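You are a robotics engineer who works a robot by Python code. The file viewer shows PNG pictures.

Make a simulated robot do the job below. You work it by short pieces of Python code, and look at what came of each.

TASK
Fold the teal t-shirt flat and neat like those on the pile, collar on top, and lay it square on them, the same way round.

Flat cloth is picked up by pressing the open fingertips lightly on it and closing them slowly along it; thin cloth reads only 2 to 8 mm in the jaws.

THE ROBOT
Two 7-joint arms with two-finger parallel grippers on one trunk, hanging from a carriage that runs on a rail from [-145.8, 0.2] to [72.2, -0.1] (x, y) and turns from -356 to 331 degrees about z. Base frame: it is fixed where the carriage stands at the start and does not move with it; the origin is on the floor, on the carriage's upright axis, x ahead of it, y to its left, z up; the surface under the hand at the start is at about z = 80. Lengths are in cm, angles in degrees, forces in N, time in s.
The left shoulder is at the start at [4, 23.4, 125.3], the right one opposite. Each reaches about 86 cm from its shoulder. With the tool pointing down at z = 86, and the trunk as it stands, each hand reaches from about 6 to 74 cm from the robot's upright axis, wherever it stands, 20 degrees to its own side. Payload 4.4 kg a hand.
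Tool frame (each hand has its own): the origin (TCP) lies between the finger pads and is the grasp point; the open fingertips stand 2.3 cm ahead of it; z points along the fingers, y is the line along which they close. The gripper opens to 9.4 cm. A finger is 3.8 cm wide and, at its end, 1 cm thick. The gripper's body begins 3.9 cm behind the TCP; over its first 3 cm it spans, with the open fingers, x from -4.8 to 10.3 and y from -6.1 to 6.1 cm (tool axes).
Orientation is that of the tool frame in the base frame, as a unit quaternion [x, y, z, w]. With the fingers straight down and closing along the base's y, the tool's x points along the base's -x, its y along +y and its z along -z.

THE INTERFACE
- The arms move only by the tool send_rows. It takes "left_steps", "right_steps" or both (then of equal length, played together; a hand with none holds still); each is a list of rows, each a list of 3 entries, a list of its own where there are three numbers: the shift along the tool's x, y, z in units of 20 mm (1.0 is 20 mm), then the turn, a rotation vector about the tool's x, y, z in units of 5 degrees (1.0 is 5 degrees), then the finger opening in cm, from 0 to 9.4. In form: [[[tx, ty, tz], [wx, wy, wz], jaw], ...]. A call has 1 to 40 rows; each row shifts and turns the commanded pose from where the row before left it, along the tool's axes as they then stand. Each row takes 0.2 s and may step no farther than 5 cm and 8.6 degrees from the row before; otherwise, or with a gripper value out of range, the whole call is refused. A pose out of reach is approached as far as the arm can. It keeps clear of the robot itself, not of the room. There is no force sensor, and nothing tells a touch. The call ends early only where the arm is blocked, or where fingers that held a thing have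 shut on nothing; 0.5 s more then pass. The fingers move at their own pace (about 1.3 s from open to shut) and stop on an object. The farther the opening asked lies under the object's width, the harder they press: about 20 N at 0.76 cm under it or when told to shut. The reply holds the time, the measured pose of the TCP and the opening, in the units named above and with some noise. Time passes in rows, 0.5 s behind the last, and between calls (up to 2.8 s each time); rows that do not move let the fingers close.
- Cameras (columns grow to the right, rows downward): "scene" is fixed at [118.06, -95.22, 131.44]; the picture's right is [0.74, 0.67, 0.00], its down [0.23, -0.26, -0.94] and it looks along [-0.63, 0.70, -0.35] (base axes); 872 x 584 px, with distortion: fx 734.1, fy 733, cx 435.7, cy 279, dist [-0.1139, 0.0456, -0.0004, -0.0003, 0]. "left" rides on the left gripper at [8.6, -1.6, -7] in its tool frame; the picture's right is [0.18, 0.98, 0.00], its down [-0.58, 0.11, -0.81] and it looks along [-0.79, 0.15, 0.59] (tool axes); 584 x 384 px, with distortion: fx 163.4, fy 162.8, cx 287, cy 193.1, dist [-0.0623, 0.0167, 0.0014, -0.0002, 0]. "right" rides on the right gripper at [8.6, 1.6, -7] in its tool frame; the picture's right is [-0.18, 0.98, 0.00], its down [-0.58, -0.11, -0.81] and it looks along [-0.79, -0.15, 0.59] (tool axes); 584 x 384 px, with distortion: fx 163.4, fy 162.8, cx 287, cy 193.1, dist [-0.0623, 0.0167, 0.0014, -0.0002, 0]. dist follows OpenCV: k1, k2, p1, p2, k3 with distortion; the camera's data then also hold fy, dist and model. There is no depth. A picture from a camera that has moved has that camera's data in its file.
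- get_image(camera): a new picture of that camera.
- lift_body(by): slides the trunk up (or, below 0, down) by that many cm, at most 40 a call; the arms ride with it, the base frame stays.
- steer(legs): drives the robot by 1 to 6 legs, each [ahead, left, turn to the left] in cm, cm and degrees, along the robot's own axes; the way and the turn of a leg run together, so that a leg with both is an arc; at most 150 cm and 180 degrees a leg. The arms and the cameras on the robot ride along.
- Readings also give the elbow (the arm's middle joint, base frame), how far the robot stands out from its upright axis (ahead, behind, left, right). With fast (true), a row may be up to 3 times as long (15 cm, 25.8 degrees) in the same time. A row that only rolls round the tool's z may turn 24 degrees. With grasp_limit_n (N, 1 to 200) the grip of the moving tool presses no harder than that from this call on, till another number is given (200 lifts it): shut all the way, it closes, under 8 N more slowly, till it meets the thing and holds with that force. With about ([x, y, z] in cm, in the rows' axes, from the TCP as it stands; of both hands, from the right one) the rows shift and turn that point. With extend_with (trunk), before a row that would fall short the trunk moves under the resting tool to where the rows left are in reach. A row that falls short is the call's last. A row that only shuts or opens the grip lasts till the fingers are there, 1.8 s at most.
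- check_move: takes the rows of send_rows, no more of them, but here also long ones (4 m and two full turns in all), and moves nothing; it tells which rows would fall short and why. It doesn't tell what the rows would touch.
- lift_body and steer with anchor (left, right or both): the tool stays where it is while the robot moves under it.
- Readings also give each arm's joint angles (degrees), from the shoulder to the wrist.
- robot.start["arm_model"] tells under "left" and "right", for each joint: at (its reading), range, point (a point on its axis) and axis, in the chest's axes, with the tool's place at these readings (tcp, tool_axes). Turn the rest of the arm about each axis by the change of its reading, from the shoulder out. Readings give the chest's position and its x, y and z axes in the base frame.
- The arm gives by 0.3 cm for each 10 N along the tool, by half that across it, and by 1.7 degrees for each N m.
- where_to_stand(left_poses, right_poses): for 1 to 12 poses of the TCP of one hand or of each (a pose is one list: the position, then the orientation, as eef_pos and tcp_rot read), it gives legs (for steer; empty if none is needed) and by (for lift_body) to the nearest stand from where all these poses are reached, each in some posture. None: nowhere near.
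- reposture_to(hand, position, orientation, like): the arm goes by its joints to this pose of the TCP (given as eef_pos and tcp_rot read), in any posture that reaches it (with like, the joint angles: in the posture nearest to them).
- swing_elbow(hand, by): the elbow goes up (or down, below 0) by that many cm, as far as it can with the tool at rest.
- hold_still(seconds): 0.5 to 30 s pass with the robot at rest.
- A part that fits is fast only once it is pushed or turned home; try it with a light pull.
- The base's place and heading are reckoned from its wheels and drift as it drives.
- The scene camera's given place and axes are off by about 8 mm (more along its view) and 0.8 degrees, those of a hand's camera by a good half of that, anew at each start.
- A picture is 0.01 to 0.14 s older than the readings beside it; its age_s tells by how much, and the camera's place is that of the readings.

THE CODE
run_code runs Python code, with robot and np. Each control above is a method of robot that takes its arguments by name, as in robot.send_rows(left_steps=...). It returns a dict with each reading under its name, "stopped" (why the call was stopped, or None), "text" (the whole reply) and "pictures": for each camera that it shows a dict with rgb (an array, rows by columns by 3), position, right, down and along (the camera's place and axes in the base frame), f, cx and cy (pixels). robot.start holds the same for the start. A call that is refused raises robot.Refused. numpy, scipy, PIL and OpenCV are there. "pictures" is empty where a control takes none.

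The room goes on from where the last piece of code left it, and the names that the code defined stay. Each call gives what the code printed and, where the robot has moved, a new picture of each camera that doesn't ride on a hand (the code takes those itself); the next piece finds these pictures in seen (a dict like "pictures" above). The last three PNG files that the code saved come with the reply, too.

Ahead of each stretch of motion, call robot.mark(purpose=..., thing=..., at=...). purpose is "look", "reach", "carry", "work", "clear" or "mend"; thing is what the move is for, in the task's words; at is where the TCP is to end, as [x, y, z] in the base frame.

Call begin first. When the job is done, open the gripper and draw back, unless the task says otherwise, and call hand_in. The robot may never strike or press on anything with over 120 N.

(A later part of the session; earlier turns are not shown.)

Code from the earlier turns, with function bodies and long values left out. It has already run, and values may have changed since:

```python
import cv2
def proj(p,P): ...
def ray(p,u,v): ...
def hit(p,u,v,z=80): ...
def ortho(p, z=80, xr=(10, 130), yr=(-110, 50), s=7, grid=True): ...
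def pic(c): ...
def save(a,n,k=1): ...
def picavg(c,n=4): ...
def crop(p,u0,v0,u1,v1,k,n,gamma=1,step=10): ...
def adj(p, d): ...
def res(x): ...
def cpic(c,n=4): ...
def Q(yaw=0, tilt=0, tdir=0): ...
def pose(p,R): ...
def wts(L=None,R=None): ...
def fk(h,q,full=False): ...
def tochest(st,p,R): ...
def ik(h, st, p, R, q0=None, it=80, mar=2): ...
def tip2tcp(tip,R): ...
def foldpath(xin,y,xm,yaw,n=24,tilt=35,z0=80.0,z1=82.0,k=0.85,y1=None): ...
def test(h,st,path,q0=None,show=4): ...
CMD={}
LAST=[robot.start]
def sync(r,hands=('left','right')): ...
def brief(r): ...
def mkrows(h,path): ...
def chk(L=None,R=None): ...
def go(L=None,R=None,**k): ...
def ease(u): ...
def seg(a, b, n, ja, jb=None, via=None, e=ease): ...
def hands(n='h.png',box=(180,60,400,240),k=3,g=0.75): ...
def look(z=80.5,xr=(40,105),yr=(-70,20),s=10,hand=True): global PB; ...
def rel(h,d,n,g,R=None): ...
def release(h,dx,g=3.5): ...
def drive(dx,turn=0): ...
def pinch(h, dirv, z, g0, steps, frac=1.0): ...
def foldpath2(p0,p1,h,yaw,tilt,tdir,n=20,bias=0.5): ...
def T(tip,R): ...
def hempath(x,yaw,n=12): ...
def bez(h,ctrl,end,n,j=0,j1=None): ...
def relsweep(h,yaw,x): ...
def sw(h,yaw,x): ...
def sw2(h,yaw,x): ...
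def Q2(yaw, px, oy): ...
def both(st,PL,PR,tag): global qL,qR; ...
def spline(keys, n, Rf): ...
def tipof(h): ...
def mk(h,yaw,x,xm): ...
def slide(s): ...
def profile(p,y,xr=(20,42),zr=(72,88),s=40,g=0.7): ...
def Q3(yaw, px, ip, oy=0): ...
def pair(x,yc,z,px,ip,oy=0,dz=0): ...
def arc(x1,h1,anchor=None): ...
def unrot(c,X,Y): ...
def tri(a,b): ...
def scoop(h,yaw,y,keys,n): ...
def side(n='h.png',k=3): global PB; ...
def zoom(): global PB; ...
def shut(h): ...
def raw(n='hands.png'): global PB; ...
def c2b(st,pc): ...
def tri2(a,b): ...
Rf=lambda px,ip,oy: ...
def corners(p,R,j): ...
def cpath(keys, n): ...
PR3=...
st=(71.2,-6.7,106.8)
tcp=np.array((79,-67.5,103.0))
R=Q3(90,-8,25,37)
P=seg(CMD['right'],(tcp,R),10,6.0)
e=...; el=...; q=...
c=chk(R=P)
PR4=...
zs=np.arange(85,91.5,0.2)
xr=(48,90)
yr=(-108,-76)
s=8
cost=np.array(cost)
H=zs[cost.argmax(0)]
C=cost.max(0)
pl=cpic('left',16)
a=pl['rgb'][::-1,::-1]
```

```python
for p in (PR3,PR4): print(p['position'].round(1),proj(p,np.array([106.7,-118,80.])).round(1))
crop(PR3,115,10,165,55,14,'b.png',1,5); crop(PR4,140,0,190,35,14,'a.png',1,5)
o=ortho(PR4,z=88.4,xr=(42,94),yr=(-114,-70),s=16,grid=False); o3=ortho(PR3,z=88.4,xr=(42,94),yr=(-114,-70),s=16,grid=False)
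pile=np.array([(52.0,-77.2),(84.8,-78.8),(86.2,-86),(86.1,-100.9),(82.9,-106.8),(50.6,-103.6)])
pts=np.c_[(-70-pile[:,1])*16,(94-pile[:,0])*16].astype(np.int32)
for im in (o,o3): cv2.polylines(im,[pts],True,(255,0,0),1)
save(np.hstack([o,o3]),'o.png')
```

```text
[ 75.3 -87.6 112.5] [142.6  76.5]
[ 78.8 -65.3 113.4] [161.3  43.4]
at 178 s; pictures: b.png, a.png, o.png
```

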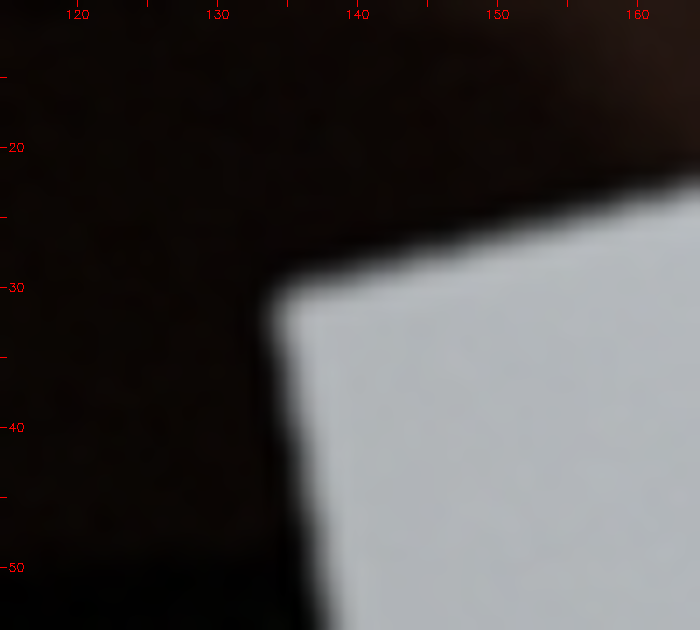

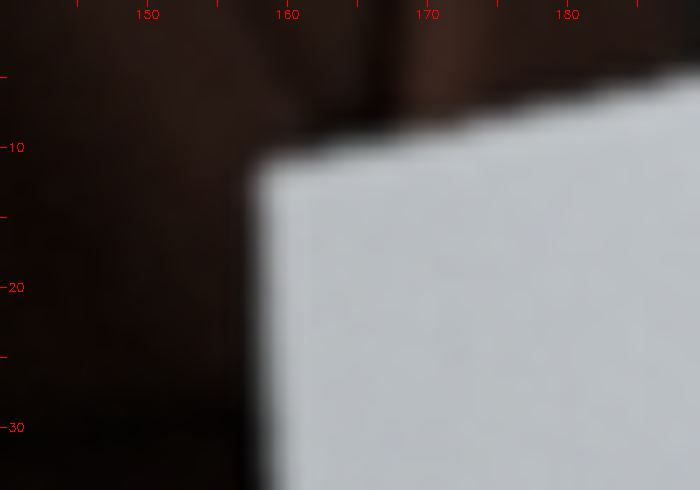

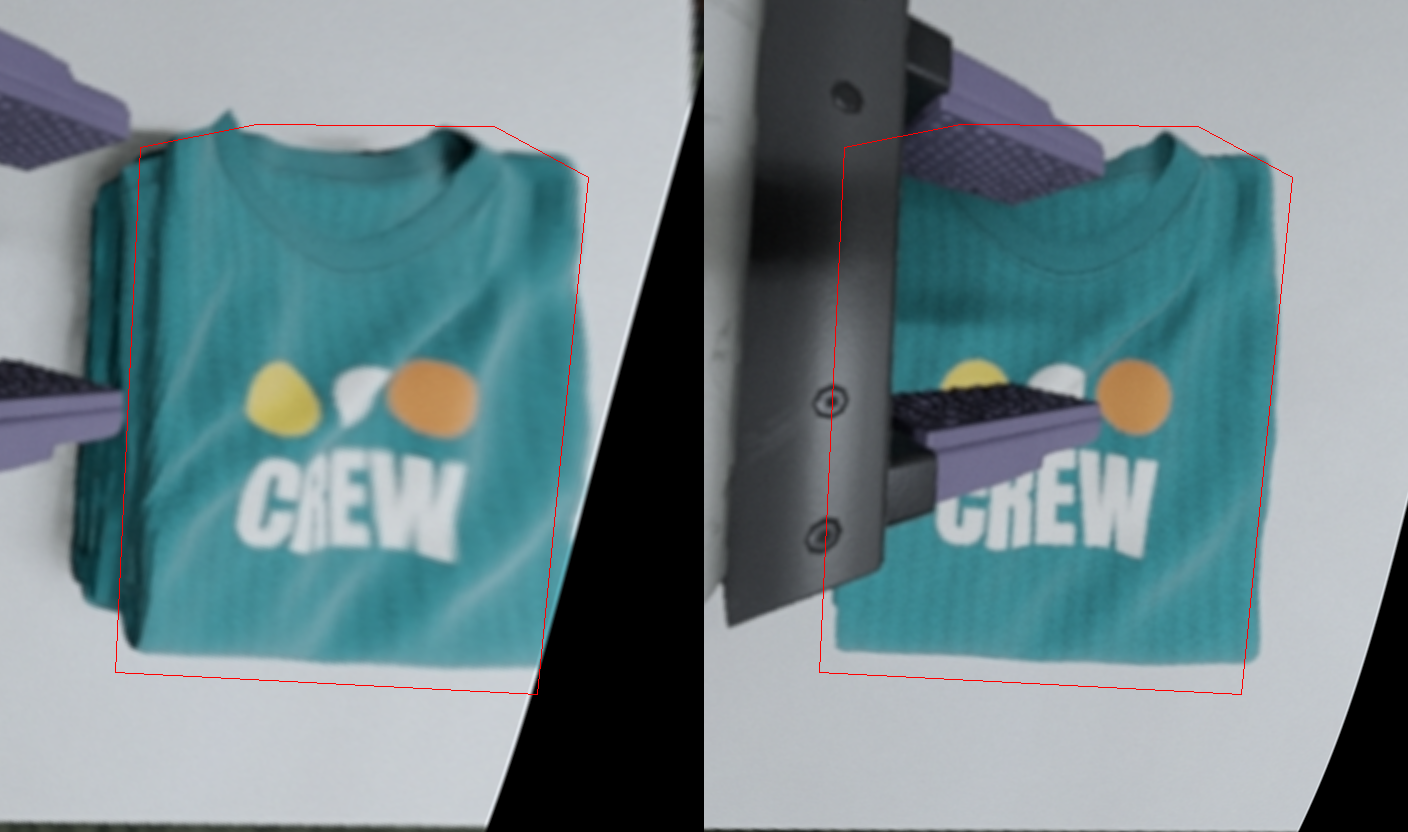

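```python
print(tri2((PR3,(133.7,30.2)),(PR4,(157.7,10.8))))
print('far tip',tri2((PR3,(223,127)),(PR4,(228.7,56))))
print('band top',tri2((PR3,(229,122.5)),(PR4,(235,47))))
print('far shoulder',tri2((PR3,(228,85)),(PR4,(234.5,24))))
```

```text
(array([ 106.3, -127.4,   81.1]), [array([-0.9, -0.5]), array([0.6, 0.5])])
far tip (array([ 86.4, -99.5,  87.1]), [array([-0.2, -0. ]), array([0.2, 0.1])])
band top (array([ 84.6, -99.2,  88.8]), [array([0.2, 0. ]), array([-0.2, -0.1])])
far shoulder (array([  84.1, -105.1,   88.7]), [array([-0.2, -0. ]), array([0.2, 0.1])])
at 178 s; pictures: none, as the robot has not moved
```

Request:
hand_in()

```text
Handed in.
```

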